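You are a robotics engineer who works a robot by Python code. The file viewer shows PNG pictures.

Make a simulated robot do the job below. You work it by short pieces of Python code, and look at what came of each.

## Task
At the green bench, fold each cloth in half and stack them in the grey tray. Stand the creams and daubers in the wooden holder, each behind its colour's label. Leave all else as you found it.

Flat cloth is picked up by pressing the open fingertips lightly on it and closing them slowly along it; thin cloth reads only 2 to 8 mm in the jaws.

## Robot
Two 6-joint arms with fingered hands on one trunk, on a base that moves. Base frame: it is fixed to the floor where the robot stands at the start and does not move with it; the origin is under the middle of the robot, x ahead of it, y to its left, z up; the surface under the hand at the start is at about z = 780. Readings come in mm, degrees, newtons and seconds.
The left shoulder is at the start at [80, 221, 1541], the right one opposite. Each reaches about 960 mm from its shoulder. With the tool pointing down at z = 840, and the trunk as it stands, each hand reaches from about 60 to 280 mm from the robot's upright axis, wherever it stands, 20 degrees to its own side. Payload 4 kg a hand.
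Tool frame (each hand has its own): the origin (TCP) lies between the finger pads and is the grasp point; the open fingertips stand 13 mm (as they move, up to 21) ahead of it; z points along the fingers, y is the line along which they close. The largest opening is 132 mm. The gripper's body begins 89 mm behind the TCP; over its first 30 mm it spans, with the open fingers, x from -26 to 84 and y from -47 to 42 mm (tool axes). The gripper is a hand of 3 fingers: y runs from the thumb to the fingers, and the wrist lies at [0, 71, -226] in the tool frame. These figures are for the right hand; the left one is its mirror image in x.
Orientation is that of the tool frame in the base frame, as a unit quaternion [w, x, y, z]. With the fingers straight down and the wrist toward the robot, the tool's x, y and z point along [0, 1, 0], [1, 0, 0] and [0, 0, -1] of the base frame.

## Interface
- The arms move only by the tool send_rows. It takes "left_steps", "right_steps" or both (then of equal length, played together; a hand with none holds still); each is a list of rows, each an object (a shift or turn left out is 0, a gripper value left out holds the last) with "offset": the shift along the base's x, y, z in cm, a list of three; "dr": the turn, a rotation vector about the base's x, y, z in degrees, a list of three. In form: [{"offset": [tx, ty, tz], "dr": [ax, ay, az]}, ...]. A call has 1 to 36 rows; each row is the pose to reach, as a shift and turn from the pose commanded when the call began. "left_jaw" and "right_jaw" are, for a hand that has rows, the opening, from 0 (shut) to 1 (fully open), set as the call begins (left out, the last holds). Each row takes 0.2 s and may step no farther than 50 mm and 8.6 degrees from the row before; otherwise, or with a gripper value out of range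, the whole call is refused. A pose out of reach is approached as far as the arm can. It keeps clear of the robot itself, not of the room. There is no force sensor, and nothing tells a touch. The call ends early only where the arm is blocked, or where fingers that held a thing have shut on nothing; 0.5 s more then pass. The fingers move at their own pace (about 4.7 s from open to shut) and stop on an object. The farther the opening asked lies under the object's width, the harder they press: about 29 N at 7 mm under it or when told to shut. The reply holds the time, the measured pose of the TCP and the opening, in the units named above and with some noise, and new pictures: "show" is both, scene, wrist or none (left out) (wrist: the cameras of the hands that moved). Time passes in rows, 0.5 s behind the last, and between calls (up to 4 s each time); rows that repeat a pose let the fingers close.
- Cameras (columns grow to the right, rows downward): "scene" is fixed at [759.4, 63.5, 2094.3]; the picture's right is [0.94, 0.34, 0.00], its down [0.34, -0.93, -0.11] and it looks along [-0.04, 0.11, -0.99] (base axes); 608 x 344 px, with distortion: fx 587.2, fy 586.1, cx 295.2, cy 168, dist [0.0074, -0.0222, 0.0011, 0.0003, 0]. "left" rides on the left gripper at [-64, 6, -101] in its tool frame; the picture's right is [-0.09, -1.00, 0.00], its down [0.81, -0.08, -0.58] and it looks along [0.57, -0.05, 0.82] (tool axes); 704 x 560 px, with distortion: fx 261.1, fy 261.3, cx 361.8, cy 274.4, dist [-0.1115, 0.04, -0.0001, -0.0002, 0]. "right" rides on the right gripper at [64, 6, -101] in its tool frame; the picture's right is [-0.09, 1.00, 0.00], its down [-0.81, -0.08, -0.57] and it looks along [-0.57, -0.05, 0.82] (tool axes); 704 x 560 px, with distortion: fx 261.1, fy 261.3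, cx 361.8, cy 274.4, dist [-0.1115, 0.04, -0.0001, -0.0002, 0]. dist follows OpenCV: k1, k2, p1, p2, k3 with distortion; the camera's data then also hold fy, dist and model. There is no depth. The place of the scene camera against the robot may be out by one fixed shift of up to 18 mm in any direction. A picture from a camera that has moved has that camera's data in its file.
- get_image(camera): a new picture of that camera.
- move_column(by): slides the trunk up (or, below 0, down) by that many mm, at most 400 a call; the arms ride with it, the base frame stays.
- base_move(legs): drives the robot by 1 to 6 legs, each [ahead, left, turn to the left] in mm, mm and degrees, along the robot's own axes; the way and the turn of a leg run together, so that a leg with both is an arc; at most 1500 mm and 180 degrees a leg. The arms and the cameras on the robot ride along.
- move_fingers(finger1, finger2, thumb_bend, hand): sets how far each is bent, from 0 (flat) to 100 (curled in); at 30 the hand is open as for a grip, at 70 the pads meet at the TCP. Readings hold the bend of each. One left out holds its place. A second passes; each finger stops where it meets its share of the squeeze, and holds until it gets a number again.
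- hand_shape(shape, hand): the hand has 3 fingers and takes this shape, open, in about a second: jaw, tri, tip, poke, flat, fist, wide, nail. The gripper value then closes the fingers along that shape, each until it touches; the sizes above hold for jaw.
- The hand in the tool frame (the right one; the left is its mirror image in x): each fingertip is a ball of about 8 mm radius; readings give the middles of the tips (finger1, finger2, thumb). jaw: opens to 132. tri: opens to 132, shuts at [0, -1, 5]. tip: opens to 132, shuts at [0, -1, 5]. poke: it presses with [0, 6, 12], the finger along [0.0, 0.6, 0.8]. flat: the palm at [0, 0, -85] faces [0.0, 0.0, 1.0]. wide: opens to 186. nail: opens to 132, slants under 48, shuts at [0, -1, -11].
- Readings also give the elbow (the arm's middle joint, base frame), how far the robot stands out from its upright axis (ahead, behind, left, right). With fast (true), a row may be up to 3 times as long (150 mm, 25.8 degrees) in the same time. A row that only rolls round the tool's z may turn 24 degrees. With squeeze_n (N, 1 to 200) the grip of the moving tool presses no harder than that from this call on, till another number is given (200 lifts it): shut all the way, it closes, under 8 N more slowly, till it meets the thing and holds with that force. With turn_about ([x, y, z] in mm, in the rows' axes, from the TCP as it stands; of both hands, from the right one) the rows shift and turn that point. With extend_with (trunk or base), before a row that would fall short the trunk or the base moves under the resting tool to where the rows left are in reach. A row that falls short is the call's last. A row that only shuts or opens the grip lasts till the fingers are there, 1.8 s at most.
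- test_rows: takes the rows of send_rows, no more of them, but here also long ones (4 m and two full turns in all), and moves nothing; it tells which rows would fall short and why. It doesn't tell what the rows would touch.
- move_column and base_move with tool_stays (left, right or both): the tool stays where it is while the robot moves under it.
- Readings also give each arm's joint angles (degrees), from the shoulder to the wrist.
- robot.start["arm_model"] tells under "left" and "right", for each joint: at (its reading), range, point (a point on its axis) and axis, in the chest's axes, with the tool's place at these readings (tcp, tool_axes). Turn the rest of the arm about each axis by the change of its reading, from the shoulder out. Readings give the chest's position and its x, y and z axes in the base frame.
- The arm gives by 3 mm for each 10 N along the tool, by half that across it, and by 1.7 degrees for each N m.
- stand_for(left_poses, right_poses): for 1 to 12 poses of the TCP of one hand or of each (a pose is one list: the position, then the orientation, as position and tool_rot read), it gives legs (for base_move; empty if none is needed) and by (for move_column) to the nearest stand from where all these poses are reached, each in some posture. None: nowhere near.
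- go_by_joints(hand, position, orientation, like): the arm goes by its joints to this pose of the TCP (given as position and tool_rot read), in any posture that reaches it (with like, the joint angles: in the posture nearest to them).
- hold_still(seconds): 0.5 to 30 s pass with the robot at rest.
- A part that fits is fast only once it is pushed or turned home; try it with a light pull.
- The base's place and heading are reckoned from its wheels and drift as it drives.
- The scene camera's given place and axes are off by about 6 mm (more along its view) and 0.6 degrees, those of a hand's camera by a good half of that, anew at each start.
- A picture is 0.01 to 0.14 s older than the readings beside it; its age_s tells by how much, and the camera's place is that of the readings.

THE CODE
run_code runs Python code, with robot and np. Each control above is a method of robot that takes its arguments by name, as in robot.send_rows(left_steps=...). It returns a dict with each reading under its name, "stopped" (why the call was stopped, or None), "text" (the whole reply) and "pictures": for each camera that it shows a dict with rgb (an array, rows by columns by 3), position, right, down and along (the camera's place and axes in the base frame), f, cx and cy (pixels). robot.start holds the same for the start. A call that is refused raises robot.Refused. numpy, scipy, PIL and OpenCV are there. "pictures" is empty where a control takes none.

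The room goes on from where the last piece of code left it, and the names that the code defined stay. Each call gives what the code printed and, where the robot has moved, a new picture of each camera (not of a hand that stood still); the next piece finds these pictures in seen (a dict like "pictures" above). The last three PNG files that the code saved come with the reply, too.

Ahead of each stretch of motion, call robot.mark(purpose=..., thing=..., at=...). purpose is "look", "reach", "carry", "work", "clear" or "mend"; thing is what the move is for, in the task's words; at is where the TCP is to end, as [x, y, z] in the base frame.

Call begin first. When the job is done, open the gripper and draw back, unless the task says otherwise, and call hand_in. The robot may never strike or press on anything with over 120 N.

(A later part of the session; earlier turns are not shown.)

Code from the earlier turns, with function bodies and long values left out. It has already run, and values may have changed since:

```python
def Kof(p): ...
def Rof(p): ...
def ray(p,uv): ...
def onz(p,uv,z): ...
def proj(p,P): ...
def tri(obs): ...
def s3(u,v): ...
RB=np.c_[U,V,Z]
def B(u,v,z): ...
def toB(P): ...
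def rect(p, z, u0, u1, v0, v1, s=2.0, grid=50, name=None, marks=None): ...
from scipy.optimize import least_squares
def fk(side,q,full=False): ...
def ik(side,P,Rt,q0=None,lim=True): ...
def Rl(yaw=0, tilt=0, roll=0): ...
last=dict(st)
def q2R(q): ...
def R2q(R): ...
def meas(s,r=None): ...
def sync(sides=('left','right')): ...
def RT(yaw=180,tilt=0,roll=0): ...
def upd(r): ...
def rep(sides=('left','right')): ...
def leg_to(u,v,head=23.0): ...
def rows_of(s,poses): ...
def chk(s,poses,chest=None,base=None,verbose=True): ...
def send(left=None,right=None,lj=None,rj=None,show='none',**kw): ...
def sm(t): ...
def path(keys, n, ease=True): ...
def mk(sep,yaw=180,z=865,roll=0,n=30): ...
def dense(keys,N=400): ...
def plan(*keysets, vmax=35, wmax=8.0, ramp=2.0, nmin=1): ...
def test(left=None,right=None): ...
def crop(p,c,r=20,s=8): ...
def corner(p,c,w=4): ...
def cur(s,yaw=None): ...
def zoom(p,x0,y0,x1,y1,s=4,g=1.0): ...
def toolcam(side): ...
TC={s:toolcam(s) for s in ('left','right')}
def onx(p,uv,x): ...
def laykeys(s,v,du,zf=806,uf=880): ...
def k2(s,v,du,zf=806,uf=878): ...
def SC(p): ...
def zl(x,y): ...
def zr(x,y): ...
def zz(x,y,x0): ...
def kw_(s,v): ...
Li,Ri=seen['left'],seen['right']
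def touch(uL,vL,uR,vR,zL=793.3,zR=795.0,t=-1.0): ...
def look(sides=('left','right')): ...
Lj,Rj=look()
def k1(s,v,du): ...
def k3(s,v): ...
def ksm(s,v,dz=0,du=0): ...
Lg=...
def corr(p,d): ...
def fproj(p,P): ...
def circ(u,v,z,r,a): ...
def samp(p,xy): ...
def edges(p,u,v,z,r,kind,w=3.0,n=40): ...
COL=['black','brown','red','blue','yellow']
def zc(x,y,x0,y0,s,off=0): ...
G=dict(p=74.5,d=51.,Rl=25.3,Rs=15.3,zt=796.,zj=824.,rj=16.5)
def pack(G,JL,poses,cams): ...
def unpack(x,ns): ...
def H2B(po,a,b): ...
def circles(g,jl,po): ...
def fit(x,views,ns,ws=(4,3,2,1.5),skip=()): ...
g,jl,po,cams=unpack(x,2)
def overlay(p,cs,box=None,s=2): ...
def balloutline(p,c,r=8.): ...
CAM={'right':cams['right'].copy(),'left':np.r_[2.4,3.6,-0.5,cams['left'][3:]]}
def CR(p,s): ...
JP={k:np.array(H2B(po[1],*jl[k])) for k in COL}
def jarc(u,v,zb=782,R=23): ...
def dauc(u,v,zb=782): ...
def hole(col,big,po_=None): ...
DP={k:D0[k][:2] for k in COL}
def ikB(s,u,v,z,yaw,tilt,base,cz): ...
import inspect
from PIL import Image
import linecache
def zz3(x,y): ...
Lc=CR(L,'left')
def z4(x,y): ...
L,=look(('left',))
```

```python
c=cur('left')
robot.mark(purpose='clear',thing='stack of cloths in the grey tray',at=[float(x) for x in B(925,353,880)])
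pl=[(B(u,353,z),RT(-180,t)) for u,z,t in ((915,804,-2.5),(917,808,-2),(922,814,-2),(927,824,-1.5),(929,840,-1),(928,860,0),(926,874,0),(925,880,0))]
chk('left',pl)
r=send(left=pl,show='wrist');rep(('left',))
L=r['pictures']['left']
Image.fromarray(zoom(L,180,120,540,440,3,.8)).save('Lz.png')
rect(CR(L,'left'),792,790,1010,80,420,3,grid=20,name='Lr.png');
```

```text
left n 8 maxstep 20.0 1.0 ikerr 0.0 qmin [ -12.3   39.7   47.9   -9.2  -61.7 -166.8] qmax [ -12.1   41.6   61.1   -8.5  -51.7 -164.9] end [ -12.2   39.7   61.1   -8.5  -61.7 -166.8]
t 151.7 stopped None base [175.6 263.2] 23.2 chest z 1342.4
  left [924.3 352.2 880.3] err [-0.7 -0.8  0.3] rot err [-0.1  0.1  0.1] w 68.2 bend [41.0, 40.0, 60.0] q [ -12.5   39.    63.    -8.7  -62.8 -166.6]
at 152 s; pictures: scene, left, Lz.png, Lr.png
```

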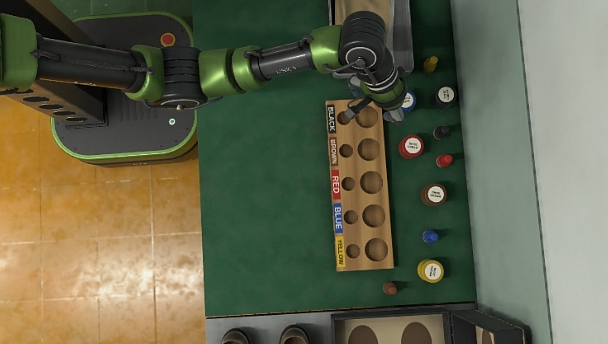

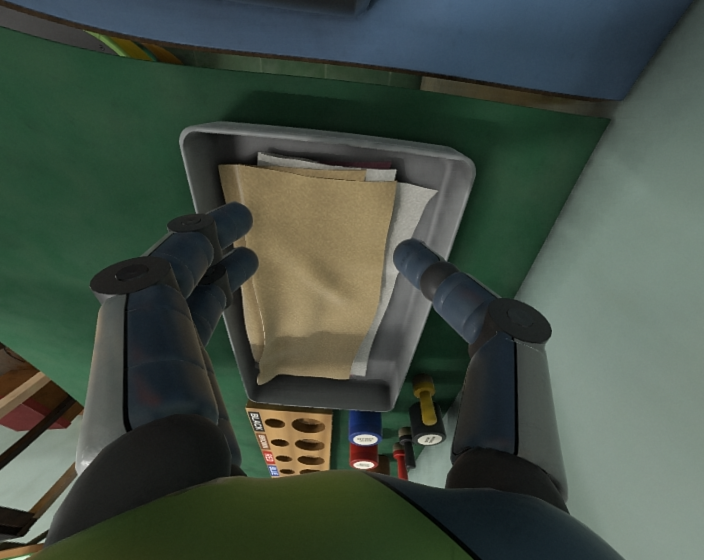

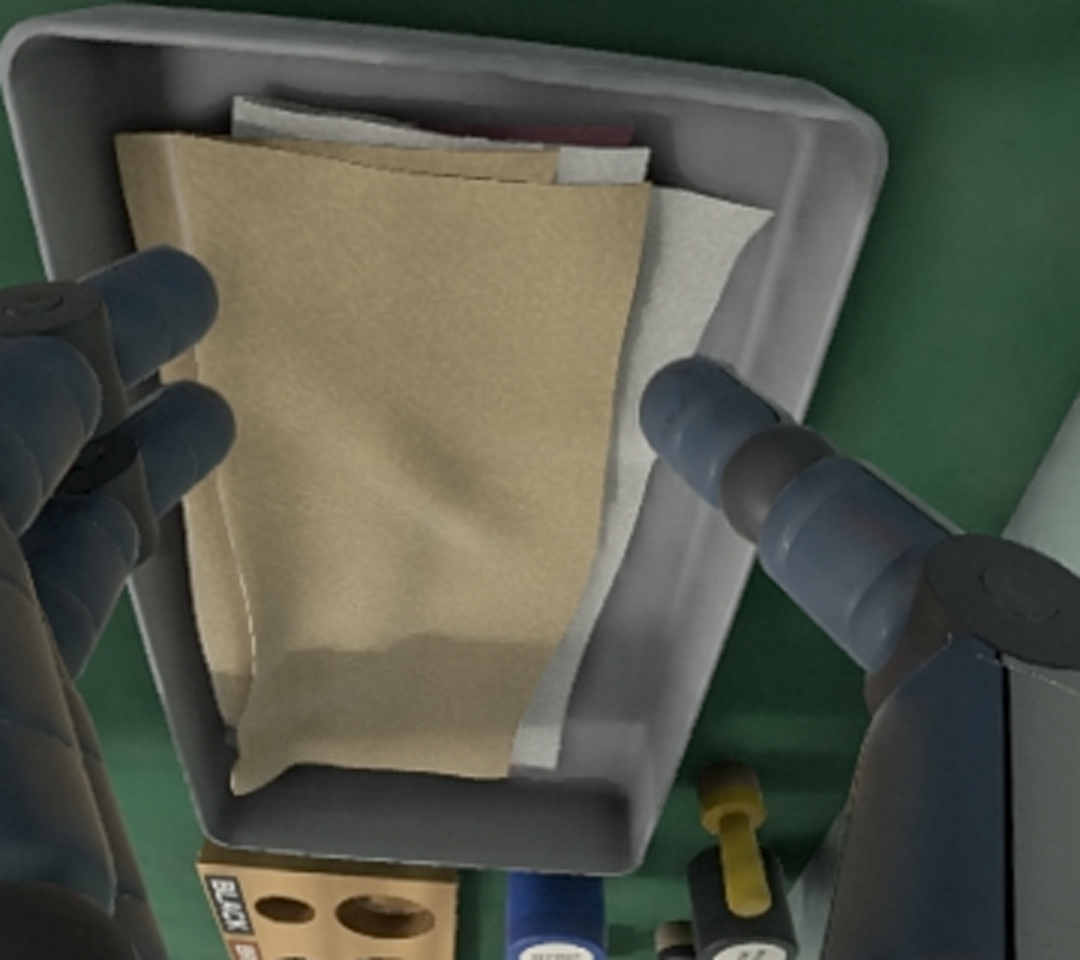

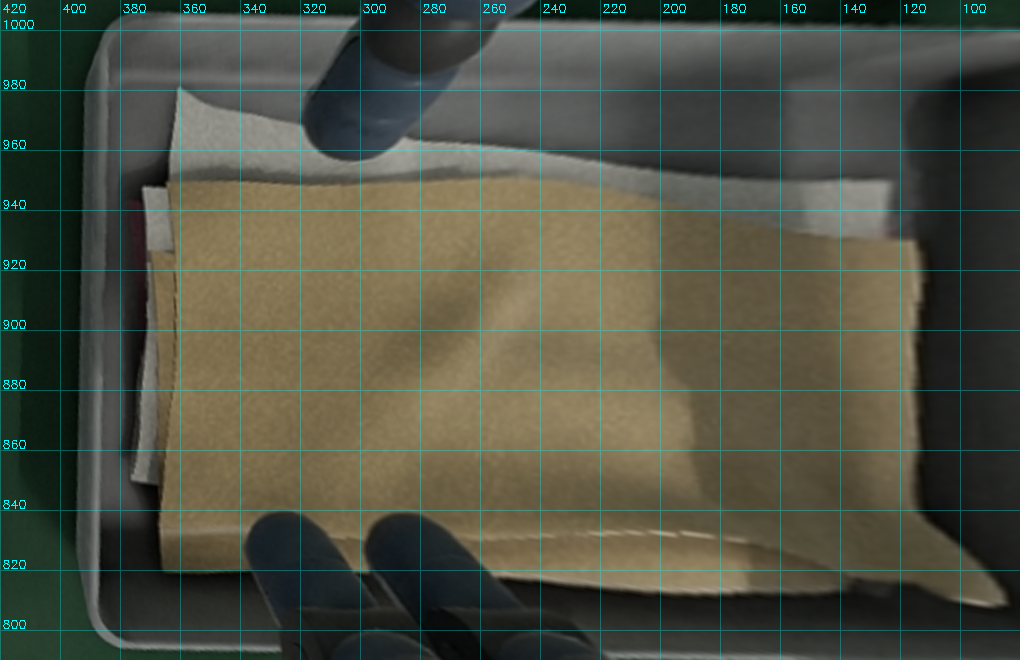

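```python
S=robot.get_image(camera='scene')['pictures']['scene']
Image.fromarray(np.hstack([zoom(S,300,150,560,344,4,.7)])).save('a.png')
Image.fromarray(np.hstack([Ri['rgb'],Rj['rgb']])).save('b.png')
print(JP,DP,COL,g,po)
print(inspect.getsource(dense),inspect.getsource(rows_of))
```

```text
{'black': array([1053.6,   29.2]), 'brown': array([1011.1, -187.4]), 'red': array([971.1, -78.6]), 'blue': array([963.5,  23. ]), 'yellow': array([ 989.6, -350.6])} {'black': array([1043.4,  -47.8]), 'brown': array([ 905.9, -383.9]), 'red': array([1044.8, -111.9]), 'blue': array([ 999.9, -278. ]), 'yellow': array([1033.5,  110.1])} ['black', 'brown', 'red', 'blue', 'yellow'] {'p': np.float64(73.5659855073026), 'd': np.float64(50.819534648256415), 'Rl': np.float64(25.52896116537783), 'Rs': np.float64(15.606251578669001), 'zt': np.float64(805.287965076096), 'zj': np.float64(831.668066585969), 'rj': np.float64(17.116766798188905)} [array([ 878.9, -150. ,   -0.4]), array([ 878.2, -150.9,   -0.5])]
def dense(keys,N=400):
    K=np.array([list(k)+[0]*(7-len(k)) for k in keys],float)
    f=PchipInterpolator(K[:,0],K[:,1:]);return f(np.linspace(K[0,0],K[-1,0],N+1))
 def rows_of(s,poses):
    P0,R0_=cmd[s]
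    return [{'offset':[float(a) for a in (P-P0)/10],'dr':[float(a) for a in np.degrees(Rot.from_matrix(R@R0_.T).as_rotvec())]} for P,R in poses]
at 152 s; pictures: a.png, b.png
```

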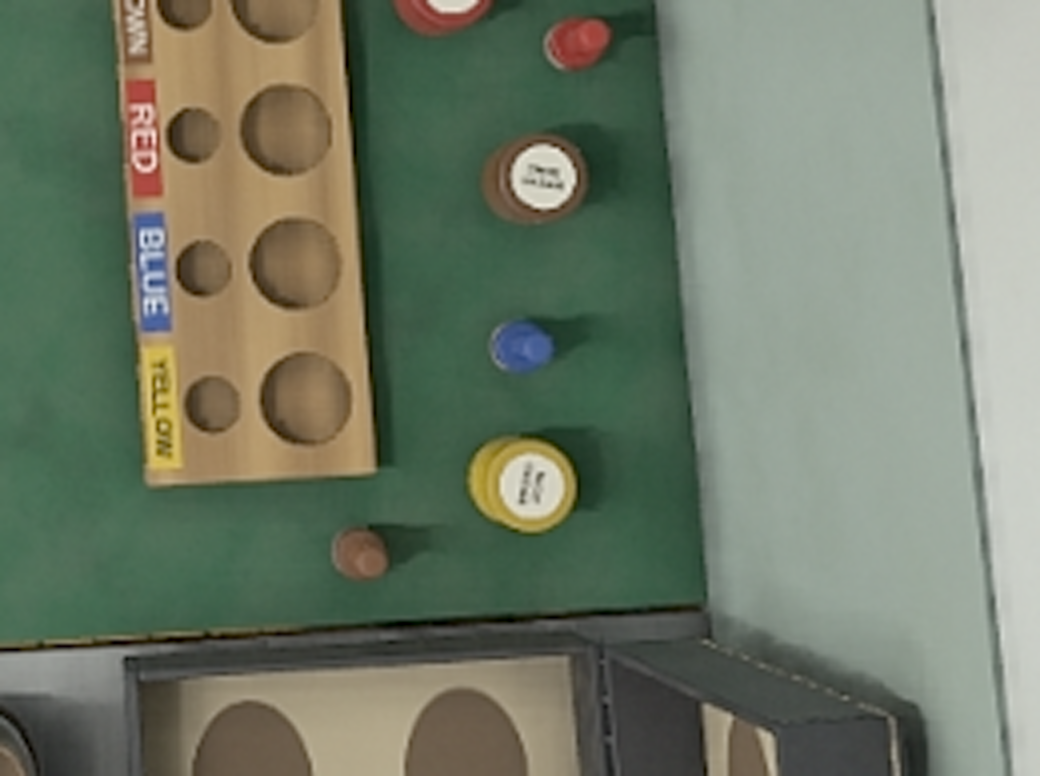

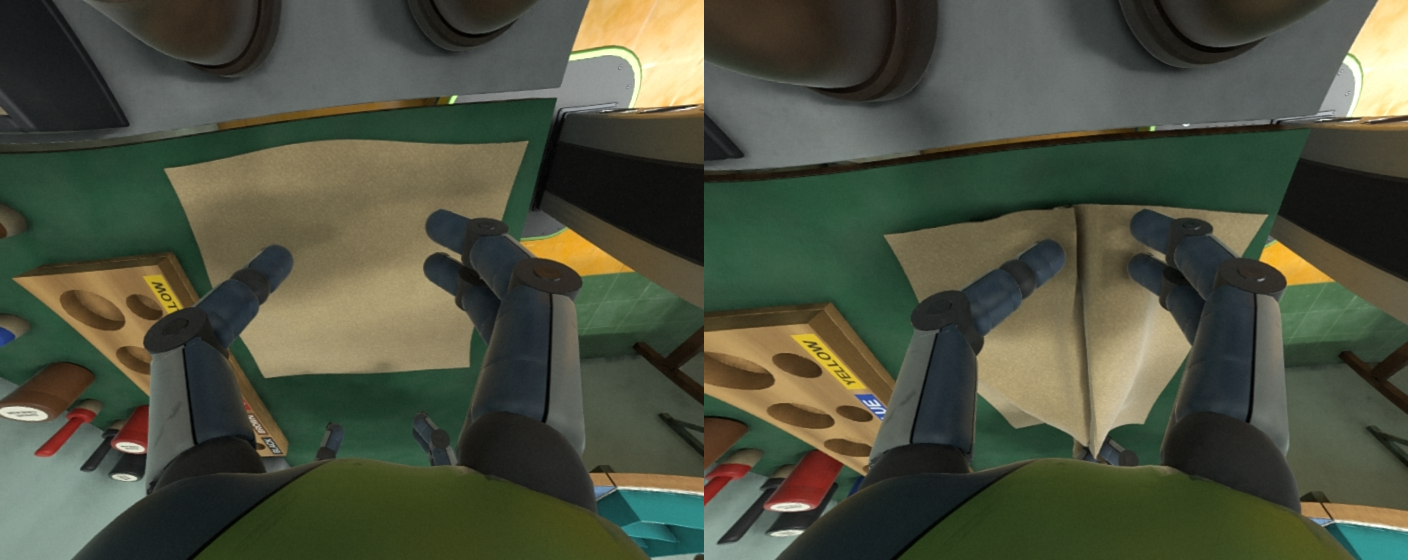

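```python
c=cur('left')
robot.mark(purpose='reach',thing='black cream (left hand) and yellow cream (right hand)',at=[float(x) for x in B(1054,29,824)])
pl=plan([(0,*c),(.4,c[0],c[1]+10,922,-160,4,0),(1,921,382,945,-115,12,0)],vmax=35,wmax=8.2,ramp=1.5)
chk('left',pl)
if test(left=pl):
    r=send(left=pl,lj=60/132);rep(('left',))
    lg=leg_to(265,-90);print(lg)
    r=upd(robot.base_move(legs=[lg]));sync();rep()
    Lw,Rw=look()
```

```text
left n 10 maxstep 19.3 7.6 ikerr 0.0 qmin [ -15.6   39.2   62.7  -42.3  -88.9 -164. ] qmax [ -12.4   41.1   69.5  -10.5  -63.  -102.7] end [ -15.6   41.1   67.9  -42.3  -88.9 -102.7]
t 154.2 stopped None base [175.6 263.2] 23.2 chest z 1342.4
  left [920.9 381.5 945.3] err [-0.1 -0.5  0.3] rot err [ 0.3  0.2 -0.3] w 59.8 bend [52.0, 51.0, 52.0] q [ -16.    40.6   69.2  -42.6  -89.6 -103.3]
[88.77944830746105, -353.3656354023842, -0.1999999999999993]
t 157.3 stopped None base [267.4 -86.1] 23.6 chest z 1342.4
  left [1012.2   35.5  945.6] err [0. 0. 0.] rot err [0. 0. 0.] w 59.8 bend [52.0, 51.0, 52.0] q [ -16.    40.6   69.2  -42.6  -89.6 -103.4]
  right [ 967.1 -344.6  944.6] err [0. 0. 0.] rot err [0. 0. 0.] w 59.5 bend [52.0, 52.0, 52.0] q [  -1.3   34.6   81.7  -30.3  -88.8 -135.1]
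at 157 s; pictures: scene, right, left
```

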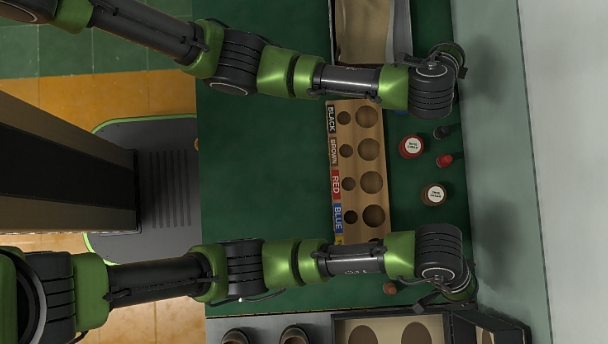

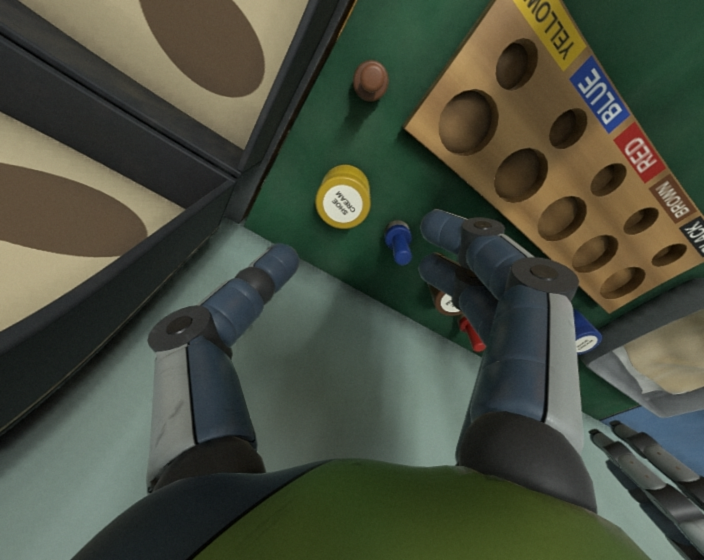

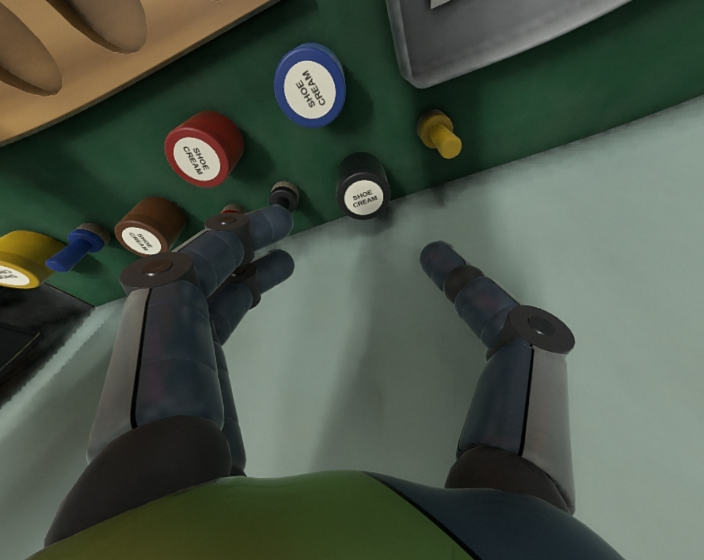

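```python
r=upd(robot.move_column(by=-60));sync();rep()
Lx,Rx=look()
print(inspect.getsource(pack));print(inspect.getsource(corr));print(G,CAM)
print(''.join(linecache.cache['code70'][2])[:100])
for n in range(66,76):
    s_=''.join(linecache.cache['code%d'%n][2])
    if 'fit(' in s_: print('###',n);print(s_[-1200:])
```

```text
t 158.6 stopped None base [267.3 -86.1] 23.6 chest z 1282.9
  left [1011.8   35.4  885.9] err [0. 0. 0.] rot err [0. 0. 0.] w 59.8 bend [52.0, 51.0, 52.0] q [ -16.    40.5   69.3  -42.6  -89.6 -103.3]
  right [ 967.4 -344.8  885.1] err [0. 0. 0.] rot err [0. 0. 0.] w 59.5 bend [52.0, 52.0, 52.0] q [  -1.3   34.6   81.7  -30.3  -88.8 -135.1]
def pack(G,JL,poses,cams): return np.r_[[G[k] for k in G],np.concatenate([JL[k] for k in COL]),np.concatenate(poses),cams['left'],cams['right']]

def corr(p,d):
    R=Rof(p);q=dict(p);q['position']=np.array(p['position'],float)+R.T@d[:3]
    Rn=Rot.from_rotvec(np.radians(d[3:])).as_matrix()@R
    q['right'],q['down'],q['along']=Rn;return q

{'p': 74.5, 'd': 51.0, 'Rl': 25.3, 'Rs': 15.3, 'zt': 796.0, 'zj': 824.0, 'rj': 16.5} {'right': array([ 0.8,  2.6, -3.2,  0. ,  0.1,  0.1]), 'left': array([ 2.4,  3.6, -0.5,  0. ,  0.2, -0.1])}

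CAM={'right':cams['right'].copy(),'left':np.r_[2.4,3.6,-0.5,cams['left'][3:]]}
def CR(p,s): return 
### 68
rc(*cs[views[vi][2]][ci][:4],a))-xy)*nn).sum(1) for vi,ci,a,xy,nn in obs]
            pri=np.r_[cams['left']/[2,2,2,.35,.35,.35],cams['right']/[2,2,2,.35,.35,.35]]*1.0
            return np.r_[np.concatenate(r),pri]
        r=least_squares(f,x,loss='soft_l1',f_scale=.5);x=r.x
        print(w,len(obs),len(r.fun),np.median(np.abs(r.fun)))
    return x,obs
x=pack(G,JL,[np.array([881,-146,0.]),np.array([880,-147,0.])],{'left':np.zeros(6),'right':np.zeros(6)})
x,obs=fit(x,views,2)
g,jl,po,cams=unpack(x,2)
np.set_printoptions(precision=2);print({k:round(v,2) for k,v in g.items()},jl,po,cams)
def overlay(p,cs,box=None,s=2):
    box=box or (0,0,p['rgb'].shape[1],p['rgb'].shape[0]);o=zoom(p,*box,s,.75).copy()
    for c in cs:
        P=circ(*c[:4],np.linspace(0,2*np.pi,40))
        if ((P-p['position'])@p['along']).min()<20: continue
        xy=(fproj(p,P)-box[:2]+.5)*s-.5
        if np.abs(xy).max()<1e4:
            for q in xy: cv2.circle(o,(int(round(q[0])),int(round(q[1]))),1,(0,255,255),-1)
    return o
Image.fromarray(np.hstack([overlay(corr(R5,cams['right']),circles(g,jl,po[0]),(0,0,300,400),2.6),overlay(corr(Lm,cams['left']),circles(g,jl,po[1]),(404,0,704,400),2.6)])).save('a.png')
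at 159 s; pictures: scene, right, left
```

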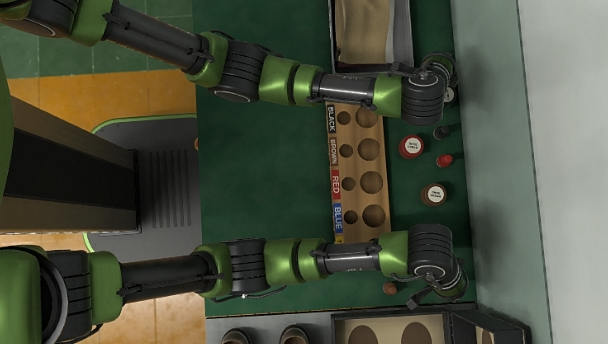

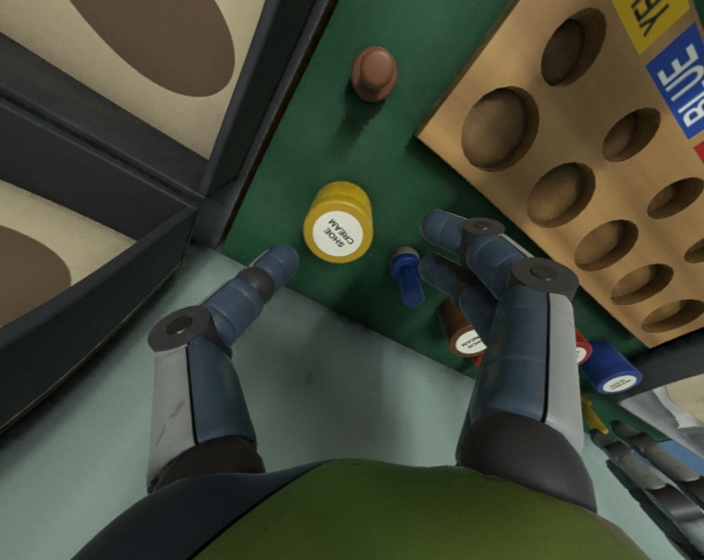

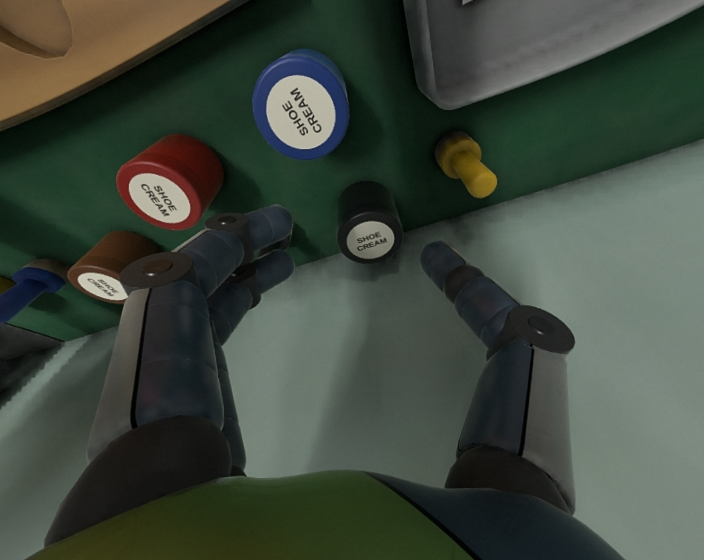

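```python
import copy
M={'po':np.array([878.3,-150.9,-.45]),'zt':np.array([803.5]),'zj':np.array([830.0])}
for k in COL: M['J'+k]=JP[k].copy()
def mcirc(M,jars=COL):
    o=[]
    for i in range(5):
        o.append((*H2B(M['po'],0,(2-i)*g['p']),M['zt'][0],g['Rl'],'hole'));o.append((*H2B(M['po'],-g['d'],(2-i)*g['p']),M['zt'][0],g['Rs'],'hole'))
    for k in jars: o.append((*M['J'+k],M['zj'][0],g['rj'],'lid'))
    return o
def mfit(M,views,free,ws=(5,3,2,1.5),use=None,jars=COL,verbose=True):
    M=copy.deepcopy(M)
    def put(x):
        N=dict(M);i=0
        for k in free: n=len(M[k]);N[k]=x[i:i+n];i+=n
        return N
    x=np.concatenate([M[k] for k in free]).astype(float);x0=x.copy()
    for w in ws:
        obs=[];cs=mcirc(put(x),jars)
        for vi,p in enumerate(views):
            for ci,c in enumerate(cs):
                if use is not None and ci not in use: continue
                a,xy,nn=edges(p,*c,w=w)
                if len(a)>=12: obs.append((vi,ci,a,xy,nn))
        def f(x):
            cs=mcirc(put(x),jars)
            return np.r_[np.concatenate([((fproj(views[vi],circ(*cs[ci][:4],a))-xy)*nn).sum(1) for vi,ci,a,xy,nn in obs]),(x-x0)*.05]
        r=least_squares(f,x,loss='soft_l1',f_scale=.5);x=r.x
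    if verbose: print('obs',[(vi,ci,len(a)) for vi,ci,a,_,_ in obs],'med',np.median(np.abs(r.fun)).round(2))
    N=put(x);print({k:np.round(N[k],2) for k in free});return N
VW=[CR(Lw,'left'),CR(Lx,'left'),CR(Rw,'right'),CR(Rx,'right')]
Image.fromarray(np.hstack([overlay(VW[1],mcirc(M),(0,0,520,330),1.6),overlay(VW[3],mcirc(M),(280,0,704,330),1.6)])).save('a.png')
```

```text
at 159 s; pictures: a.png
```

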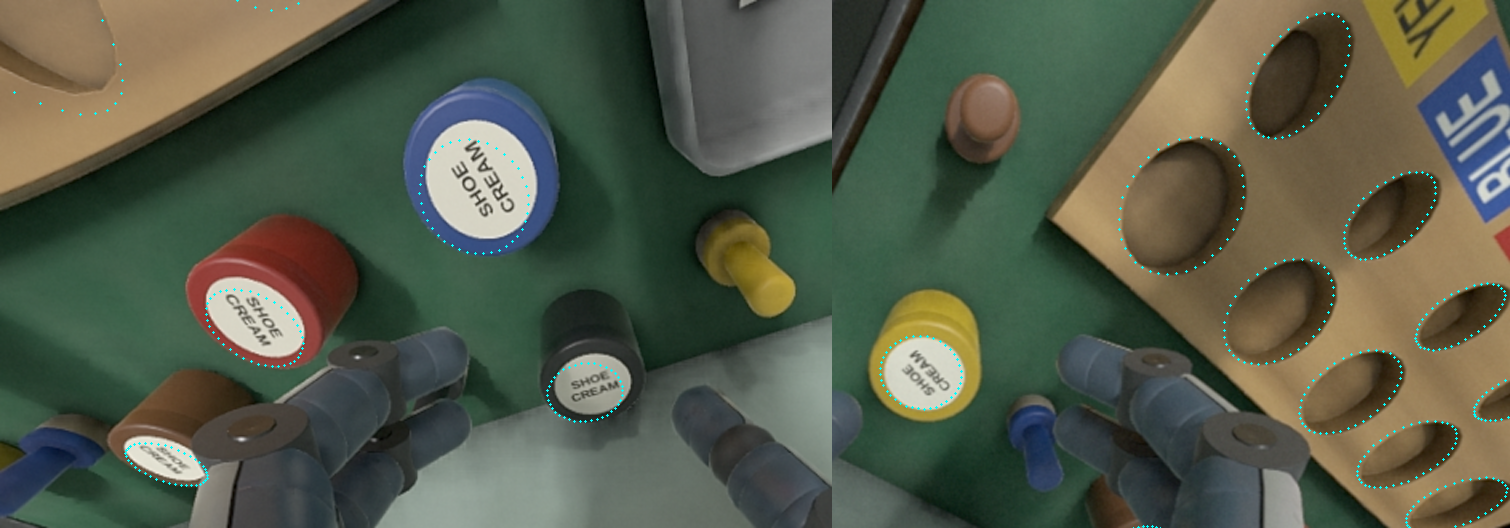

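```python
print('right');MR=mfit(M,VW[2:],['po','zt','Jyellow','zj','Jblue'],ws=(4,3,2,1.5))
ML0=copy.deepcopy(M)
for k in ('black','blue','red','brown'): ML0['J'+k]=M['J'+k]+[-4,0]
ML0['po']=M['po']+[-2,0,.8]
print('left');ML=mfit(ML0,VW[:2],['po','Jblack','Jblue','Jred','Jbrown','Jyellow','zj'],ws=(6,4,3,2,1.5))
Image.fromarray(np.hstack([overlay(VW[1],mcirc(ML),(0,0,520,330),1.6),overlay(VW[0],mcirc(ML),(0,0,480,330),1.6)])).save('a.png')
print([ (c,np.round(hole(c,1,MR['po']),1),np.round(hole(c,1,ML['po']),1)) for c in COL])
```

```text
right
obs [(0, 0, 39), (0, 1, 40), (0, 2, 40), (0, 3, 40), (0, 4, 40), (0, 5, 40), (0, 6, 40), (0, 7, 40), (0, 8, 40), (0, 9, 39), (0, 11, 19), (0, 13, 29), (0, 14, 40), (1, 0, 31), (1, 2, 40), (1, 3, 14), (1, 4, 40), (1, 5, 32), (1, 6, 39), (1, 7, 40), (1, 8, 40), (1, 9, 40), (1, 11, 27), (1, 12, 13), (1, 13, 40), (1, 14, 40)] med 0.17
{'po': array([ 877.7, -150. ,   -0.3]), 'zt': array([804.5]), 'Jyellow': array([ 988.8, -349.2]), 'zj': array([831.3]), 'Jblue': array([962.2,  23.8])}
left
obs [(0, 2, 16), (0, 4, 16), (0, 10, 40), (0, 11, 40), (0, 12, 40), (0, 13, 40), (0, 14, 15), (1, 10, 16), (1, 11, 34), (1, 12, 40), (1, 13, 40)] med 0.09
{'po': array([ 875.2, -146.8,   -0.4]), 'Jblack': array([1050.8,   33.9]), 'Jblue': array([960.1,  27.4]), 'Jred': array([968., -75.]), 'Jbrown': array([1008. , -184.1]), 'Jyellow': array([ 991.2, -349.6]), 'zj': array([829.3])}
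[('black', array([878.5,  -2.9]), array([876.2,   0.3])), ('brown', array([878.1, -76.5]), array([875.7, -73.3])), ('red', array([ 877.7, -150. ]), array([ 875.2, -146.8])), ('blue', array([ 877.3, -223.6]), array([ 874.7, -220.4])), ('yellow', array([ 877. , -297.1]), array([ 874.2, -294. ]))]
at 159 s; pictures: a.png
```

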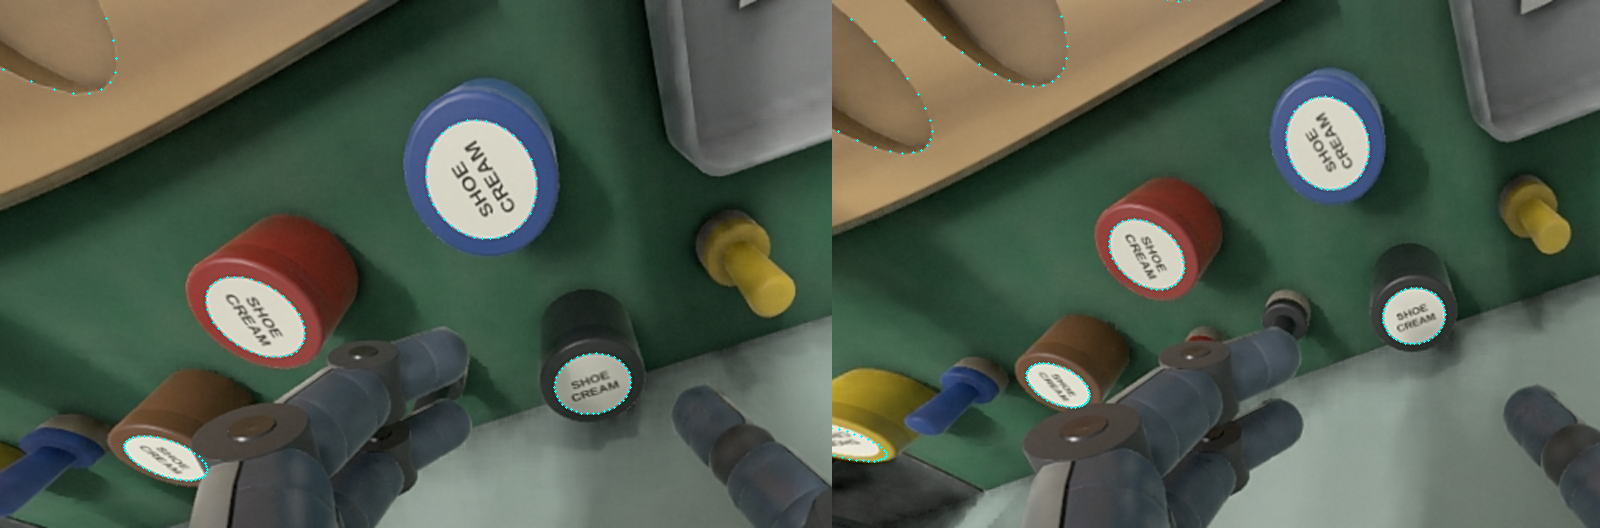

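```python
tc=toolcam('left')
def TCc(s):
    return corr(toolcam(s),CAM[s])
tl=TCc('left')
print('w60',[np.round(onx(tl,(a,b),x),1) for a,b,x in ((274,222,-12),(226,222,-20),(157,268,-22),(438,259,0),(463,284,0),(540,326,-11))])
Image.fromarray(np.hstack([zoom(Lx,80,180,320,500,2.6,.6),zoom(Lg,120,180,360,500,2.6,.6)])).save('a.png')
print(TC.keys() if isinstance(TC,dict) else TC)
```

```text
w60 [array([-12. ,  38.3,   4. ]), array([-20. ,  50.1, -15.8]), array([-22. ,  53.6, -49.9]), array([  0. , -39.4,   3. ]), array([  0. , -45.8, -16.3]), array([-11. , -56.1, -50.7])]
dict_keys(['left', 'right'])
at 159 s; pictures: a.png
```

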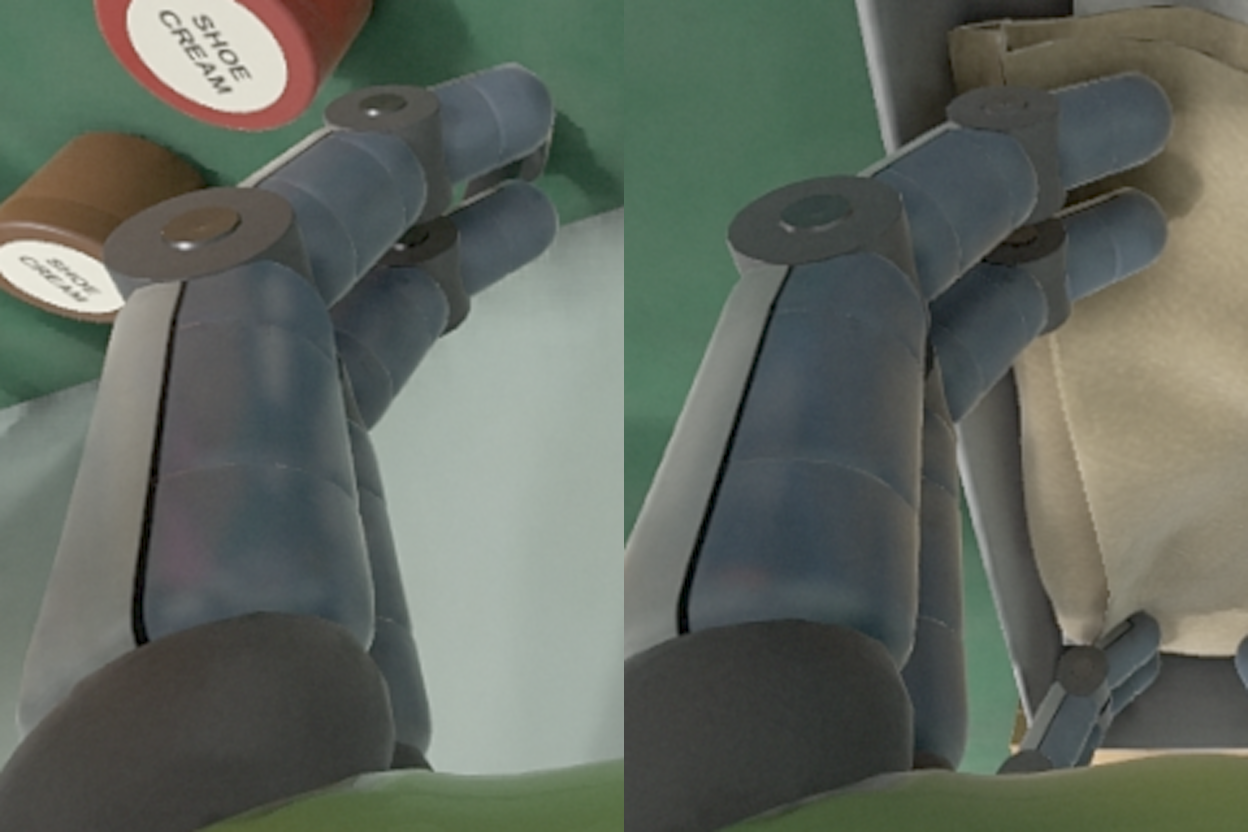

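```python
def handpts(s,w):
    P=[];k=(w-60)
    j1=w/2+20-.14*k;j2=54+.17*k
    ch=[[(x,w/2+8,5,8),(x,j1,-16,9.5),(x,j2,-50,11.5),(x,40,-92,13)] for x in (-12,12)]+[[(0,-(w/2+9),4,8),(0,-(j1-4),-16,9.5),(0,-(j2+2),-51,12),(0,-36,-92,14)]]
    for c in ch:
        c=np.array(c,float)
        for a,b in zip(c[:-1],c[1:]):
            for t in np.linspace(0,1,6): P.append(a+(b-a)*t)
    sg=1 if s=='right' else -1
    for x in (-26,0,30,60,84):
        for y in (-47,0,42):
            for z in (-89,-119): P.append((sg*x,y,z,0))
    return np.array(P)
OBJ={}
for k in COL:
    OBJ['J'+k]=[*(JP[k]+[-1.8,2.5]),23,830.5];OBJ['D'+k]=[*(DP[k]+[-1.8,2.5]),7.8,840]
def clear(s,poses,w,skip=(),held=None):
    H=handpts(s,w);best={}
    for P,R in poses:
        X=(RB.T@(P[:,None]+R@H[:,:3].T)).T;r=H[:,3]
        def add(k,d): best[k]=min(best.get(k,1e9),float(d))
        for k,(u,v,rr,top) in OBJ.items():
            if k in skip: continue
            for rr_,top_ in ([(rr,top)] if k[0]=='J' else [(rr,top),(13.3,top-37)]):
                dr=np.hypot(X[:,0]-u,X[:,1]-v)-rr_;dz=X[:,2]-top_
                add(k,(np.where((dr>0)&(dz>0),np.hypot(dr,dz),np.maximum(dr,dz))-r).min())
                if held is not None:
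                    p=toB(P);a=np.hypot(p[0]-u,p[1]-v)-rr_-held[0];b=p[2]-held[1]-top_
                    add('held-'+k,np.hypot(a,b) if a>0 and b>0 else max(a,b))
        add('wall',(1093-X[:,0]-r).min())
        for k,(u0,u1,v0,v1,top) in {'tray':(797,996,95,400,818),'holder':(778,918,-337,38,805),'box':(770,1040,-800,-436,890),'lid':(1025,1100,-800,-440,1100)}.items():
            d=np.stack([np.maximum(u0-X[:,0],X[:,0]-u1),np.maximum(v0-X[:,1],X[:,1]-v1),X[:,2]-top],1)
            add(k,(np.where((d>0).any(1),np.linalg.norm(np.clip(d,0,None),axis=1),d.max(1))-r).min())
    print(s,'clear',{k:round(v) for k,v in sorted(best.items(),key=lambda a:a[1])[:5]})
def ori(s,yaw,lean):
    sg=1 if s=='right' else -1;a=np.radians(yaw)
    return (sg*yaw,lean*np.sin(a),-sg*lean*np.cos(a))
for s,o in (('left',ori('left',115,12)),('right',ori('right',130,6))): print(o,toB(RT(*o)[:,1]),toB(RT(*o)[:,2]))
cs=[(*hole(c,b,MR['po']),z,g['Rl'] if b else g['Rs']) for c in ('yellow','blue') for b in (0,1) for z in (786,)]
Image.fromarray(overlay(VW[3],cs,(440,0,690,240),5)).save('a.png')
def dc(u,v,zb=781.5): return [(u,v,zb+21,13.3),(u,v,zb+58,6.5)]
Image.fromarray(np.hstack([overlay(VW[3],dc(905.3,-382.7)+dc(999.2,-276.8),(330,30,450,320),3.5),overlay(VW[2],dc(905.3,-382.7)+dc(999.2,-276.8),(330,30,450,320),3.5),overlay(VW[1],dc(1030.7,114.3),(400,30,520,320),3.5)])).save('b.png')
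```

```text
(-115, np.float64(10.8756934444398), np.float64(-5.071419140888392)) [-0.4 -0.9  0. ] [ 0.2 -0.1 -1. ]
(130, np.float64(4.596266658713868), np.float64(3.8567256581192364)) [-0.6  0.8  0. ] [ 0.1  0.1 -1. ]
at 159 s; pictures: a.png, b.png
```

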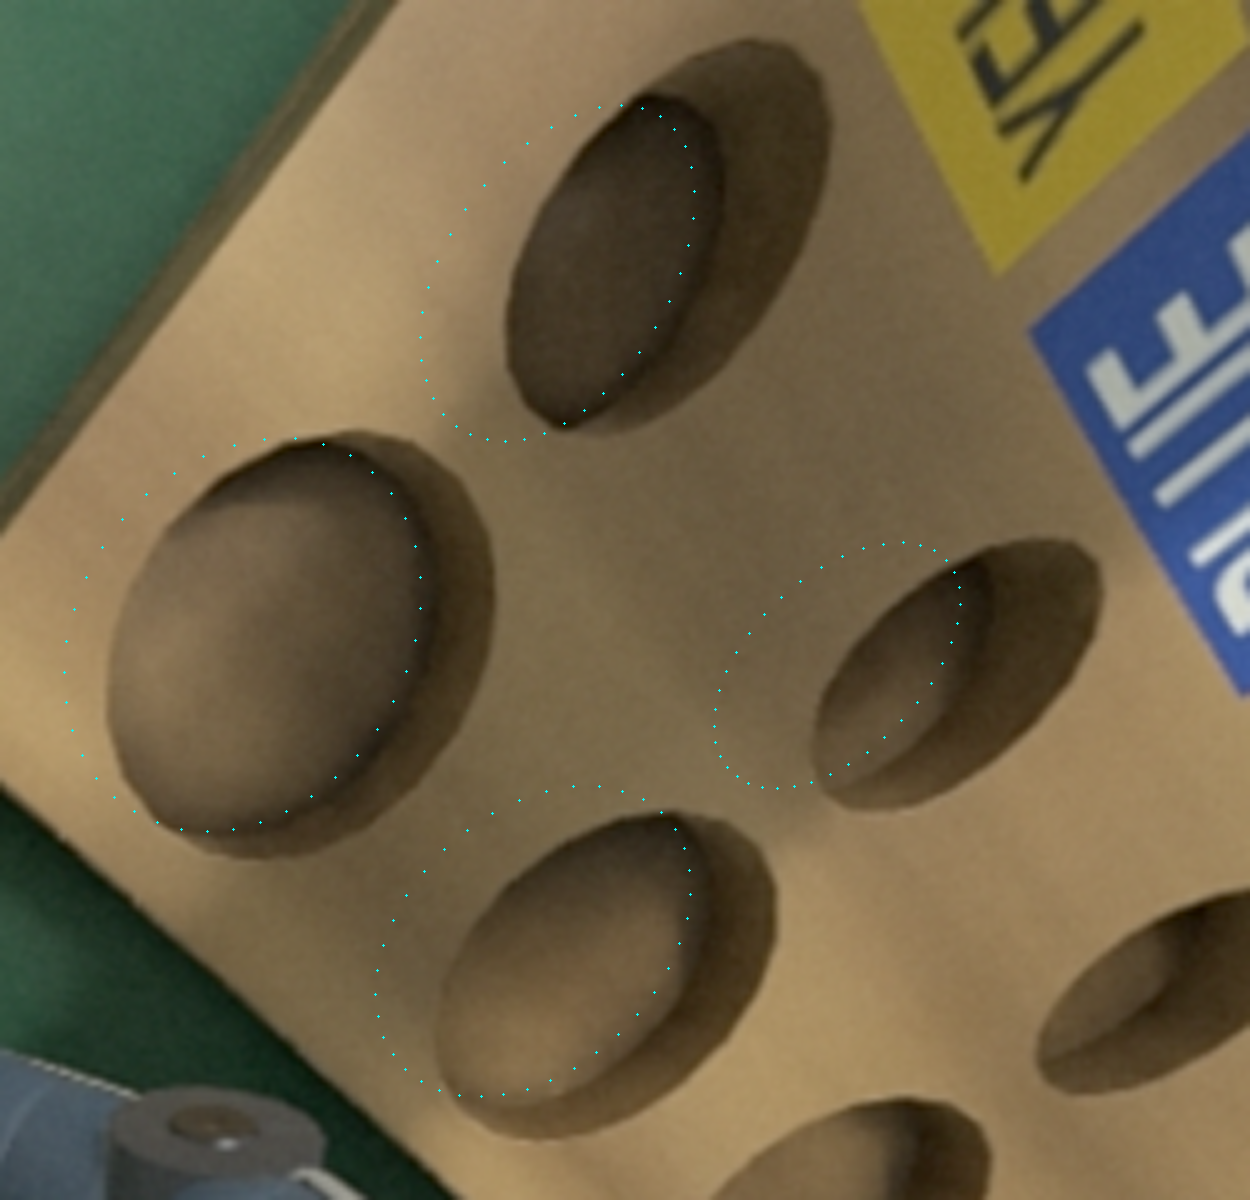

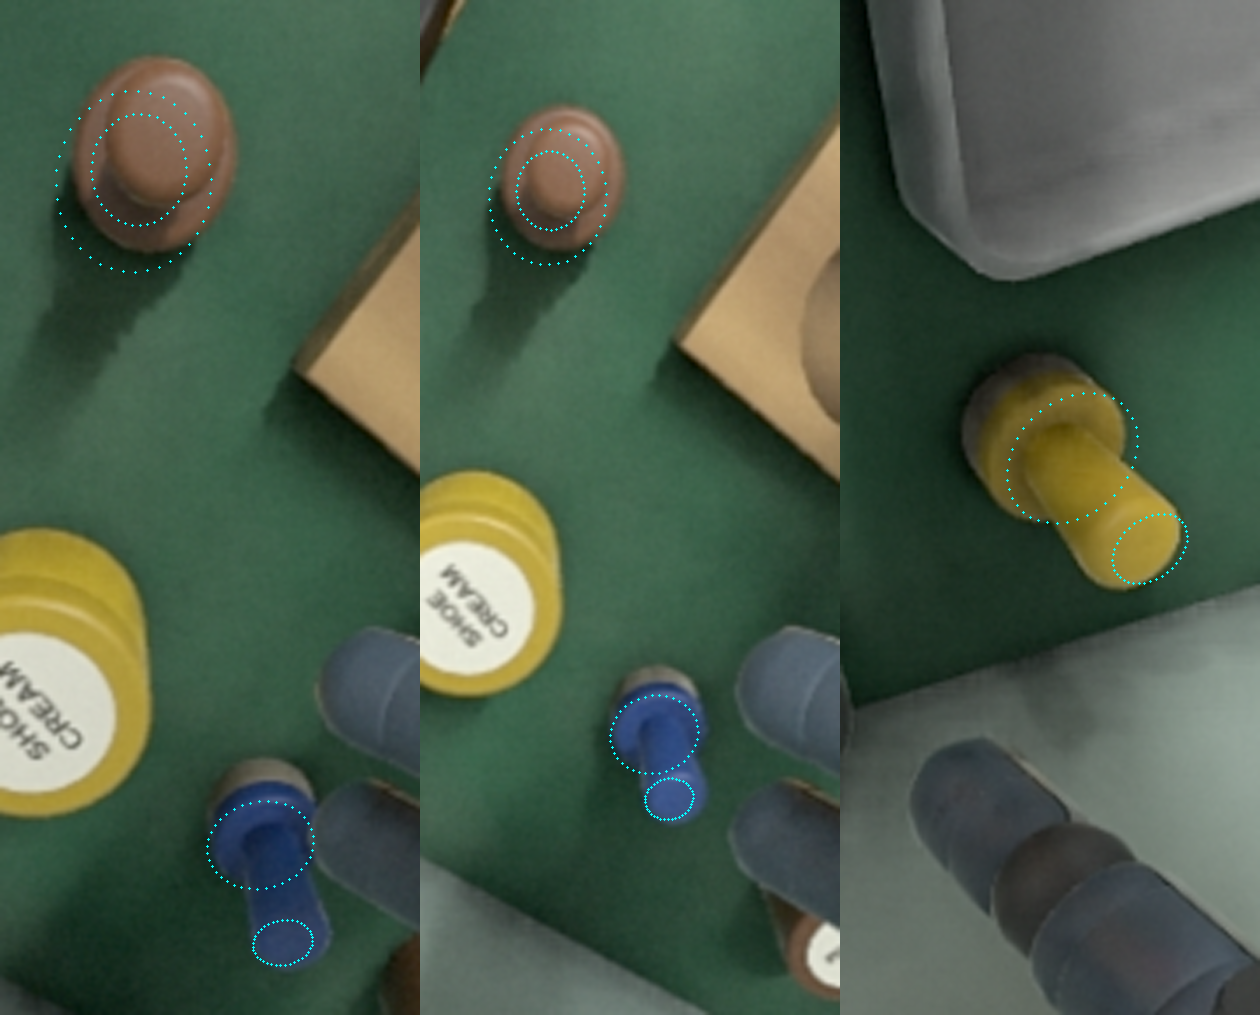

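```python
def tcp(u,v,z,o,off=(0,.7,4.7)):
    return toB(B(u,v,z)-RT(*o)@np.array(off))
oL=ori('left',115,12);oR=ori('right',130,5)
gl=tcp(*ML['Jblack'],ML['zj'][0]-11,oL);gr=tcp(*MR['Jyellow'],MR['zj'][0]-11,oR);print(gl,gr)
def down(s,gp,o,h=30,mid=.55):
    c=cur(s,o[0])
    return [(0,*c),(mid,gp[0]-1,gp[1],gp[2]+h,*o),(1,*gp,*o)]
PL,PR=plan(down('left',gl,oL),down('right',gr,oR),vmax=20,ramp=2)
chk('left',PL);chk('right',PR);print(test(PL,PR))
clear('left',PL,60,skip=('Jblack',));clear('right',PR,60,skip=('Jyellow',));clear('left',PL,60);clear('right',PR,60)
print([toB(p[0]).round() for p in PL])
```

```text
[1050.3   34.9  822.9] [ 988.9 -350.   825. ]
left n 7 maxstep 16.4 2.0 ikerr 0.0 qmin [ -15.5   41.7   45.8  -41.9  -88.4 -102.6] qmax [-13.1  47.9  66.6 -37.1 -76.2 -93.9] end [-13.1  47.9  45.8 -37.8 -76.2 -93.9]
right n 7 maxstep 15.9 1.8 ikerr 0.0 qmin [  -1.3   33.7   72.5  -30.1  -87.8 -134.4] qmax [   0.3   35.2   80.   -27.3  -76.5 -128.6] end [   0.3   33.7   72.5  -27.7  -76.5 -128.6]
True
left clear {'Dblack': 14, 'wall': 17, 'Dyellow': 28, 'Jblue': 29, 'Jred': 53}
right clear {'box': 16, 'Dblue': 27, 'holder': 32, 'lid': 32, 'Dbrown': 55}
left clear {'Jblack': 6, 'Dblack': 14, 'wall': 17, 'Dyellow': 28, 'Jblue': 29}
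right clear {'Jyellow': 7, 'box': 16, 'Dblue': 27, 'holder': 32, 'lid': 32}
[array([1015.,   35.,  884.]), array([1026.,   35.,  878.]), array([1039.,   35.,  868.]), array([1049.,   35.,  855.]), array([1050.,   35.,  839.]), array([1050.,   35.,  827.]), array([1050.,   35.,  823.])]
at 159 s; pictures: scene
```

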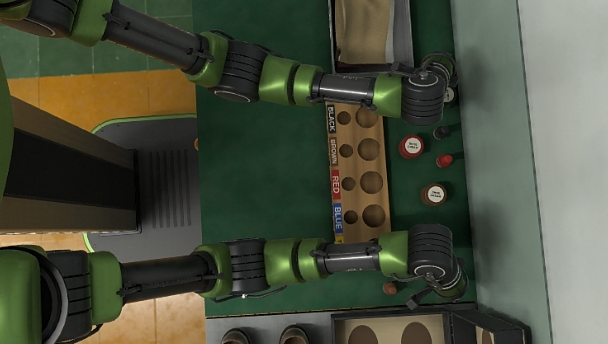

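```python
robot.mark(purpose='reach',thing='black cream (left hand) and yellow cream (right hand)',at=[float(x) for x in PL[-1][0]])
r=send(PL,PR,show='wrist');rep()
L,R=r['pictures']['left'],r['pictures']['right']
a=mfit(ML,[CR(L,'left')],['Jblack','zj'],use=[10]);b=mfit(MR,[CR(R,'right')],['Jyellow','zj'],use=[14])
```

```text
t 160.5 stopped None base [267.3 -86.1] 23.6 chest z 1282.9
  left [1050.8   34.6  822.8] err [ 0.6 -0.3 -0.1] rot err [0.1 0.1 0.1] w 59.8 bend [52.0, 51.0, 52.0] q [-13.3  47.2  47.5 -37.9 -77.2 -94.3]
  right [ 988.7 -349.7  824.9] err [-0.1  0.3 -0.1] rot err [-0.2 -0.1  0.2] w 59.5 bend [52.0, 52.0, 52.0] q [   0.4   32.8   74.1  -27.6  -76.9 -129.1]
obs [(0, 10, 17)] med 0.04
{'Jblack': array([1050.5,   33.9]), 'zj': array([830.1])}
obs [(0, 14, 40)] med 0.06
{'Jyellow': array([ 989.5, -348.7]), 'zj': array([829.6])}
at 161 s; pictures: scene, right, left
```

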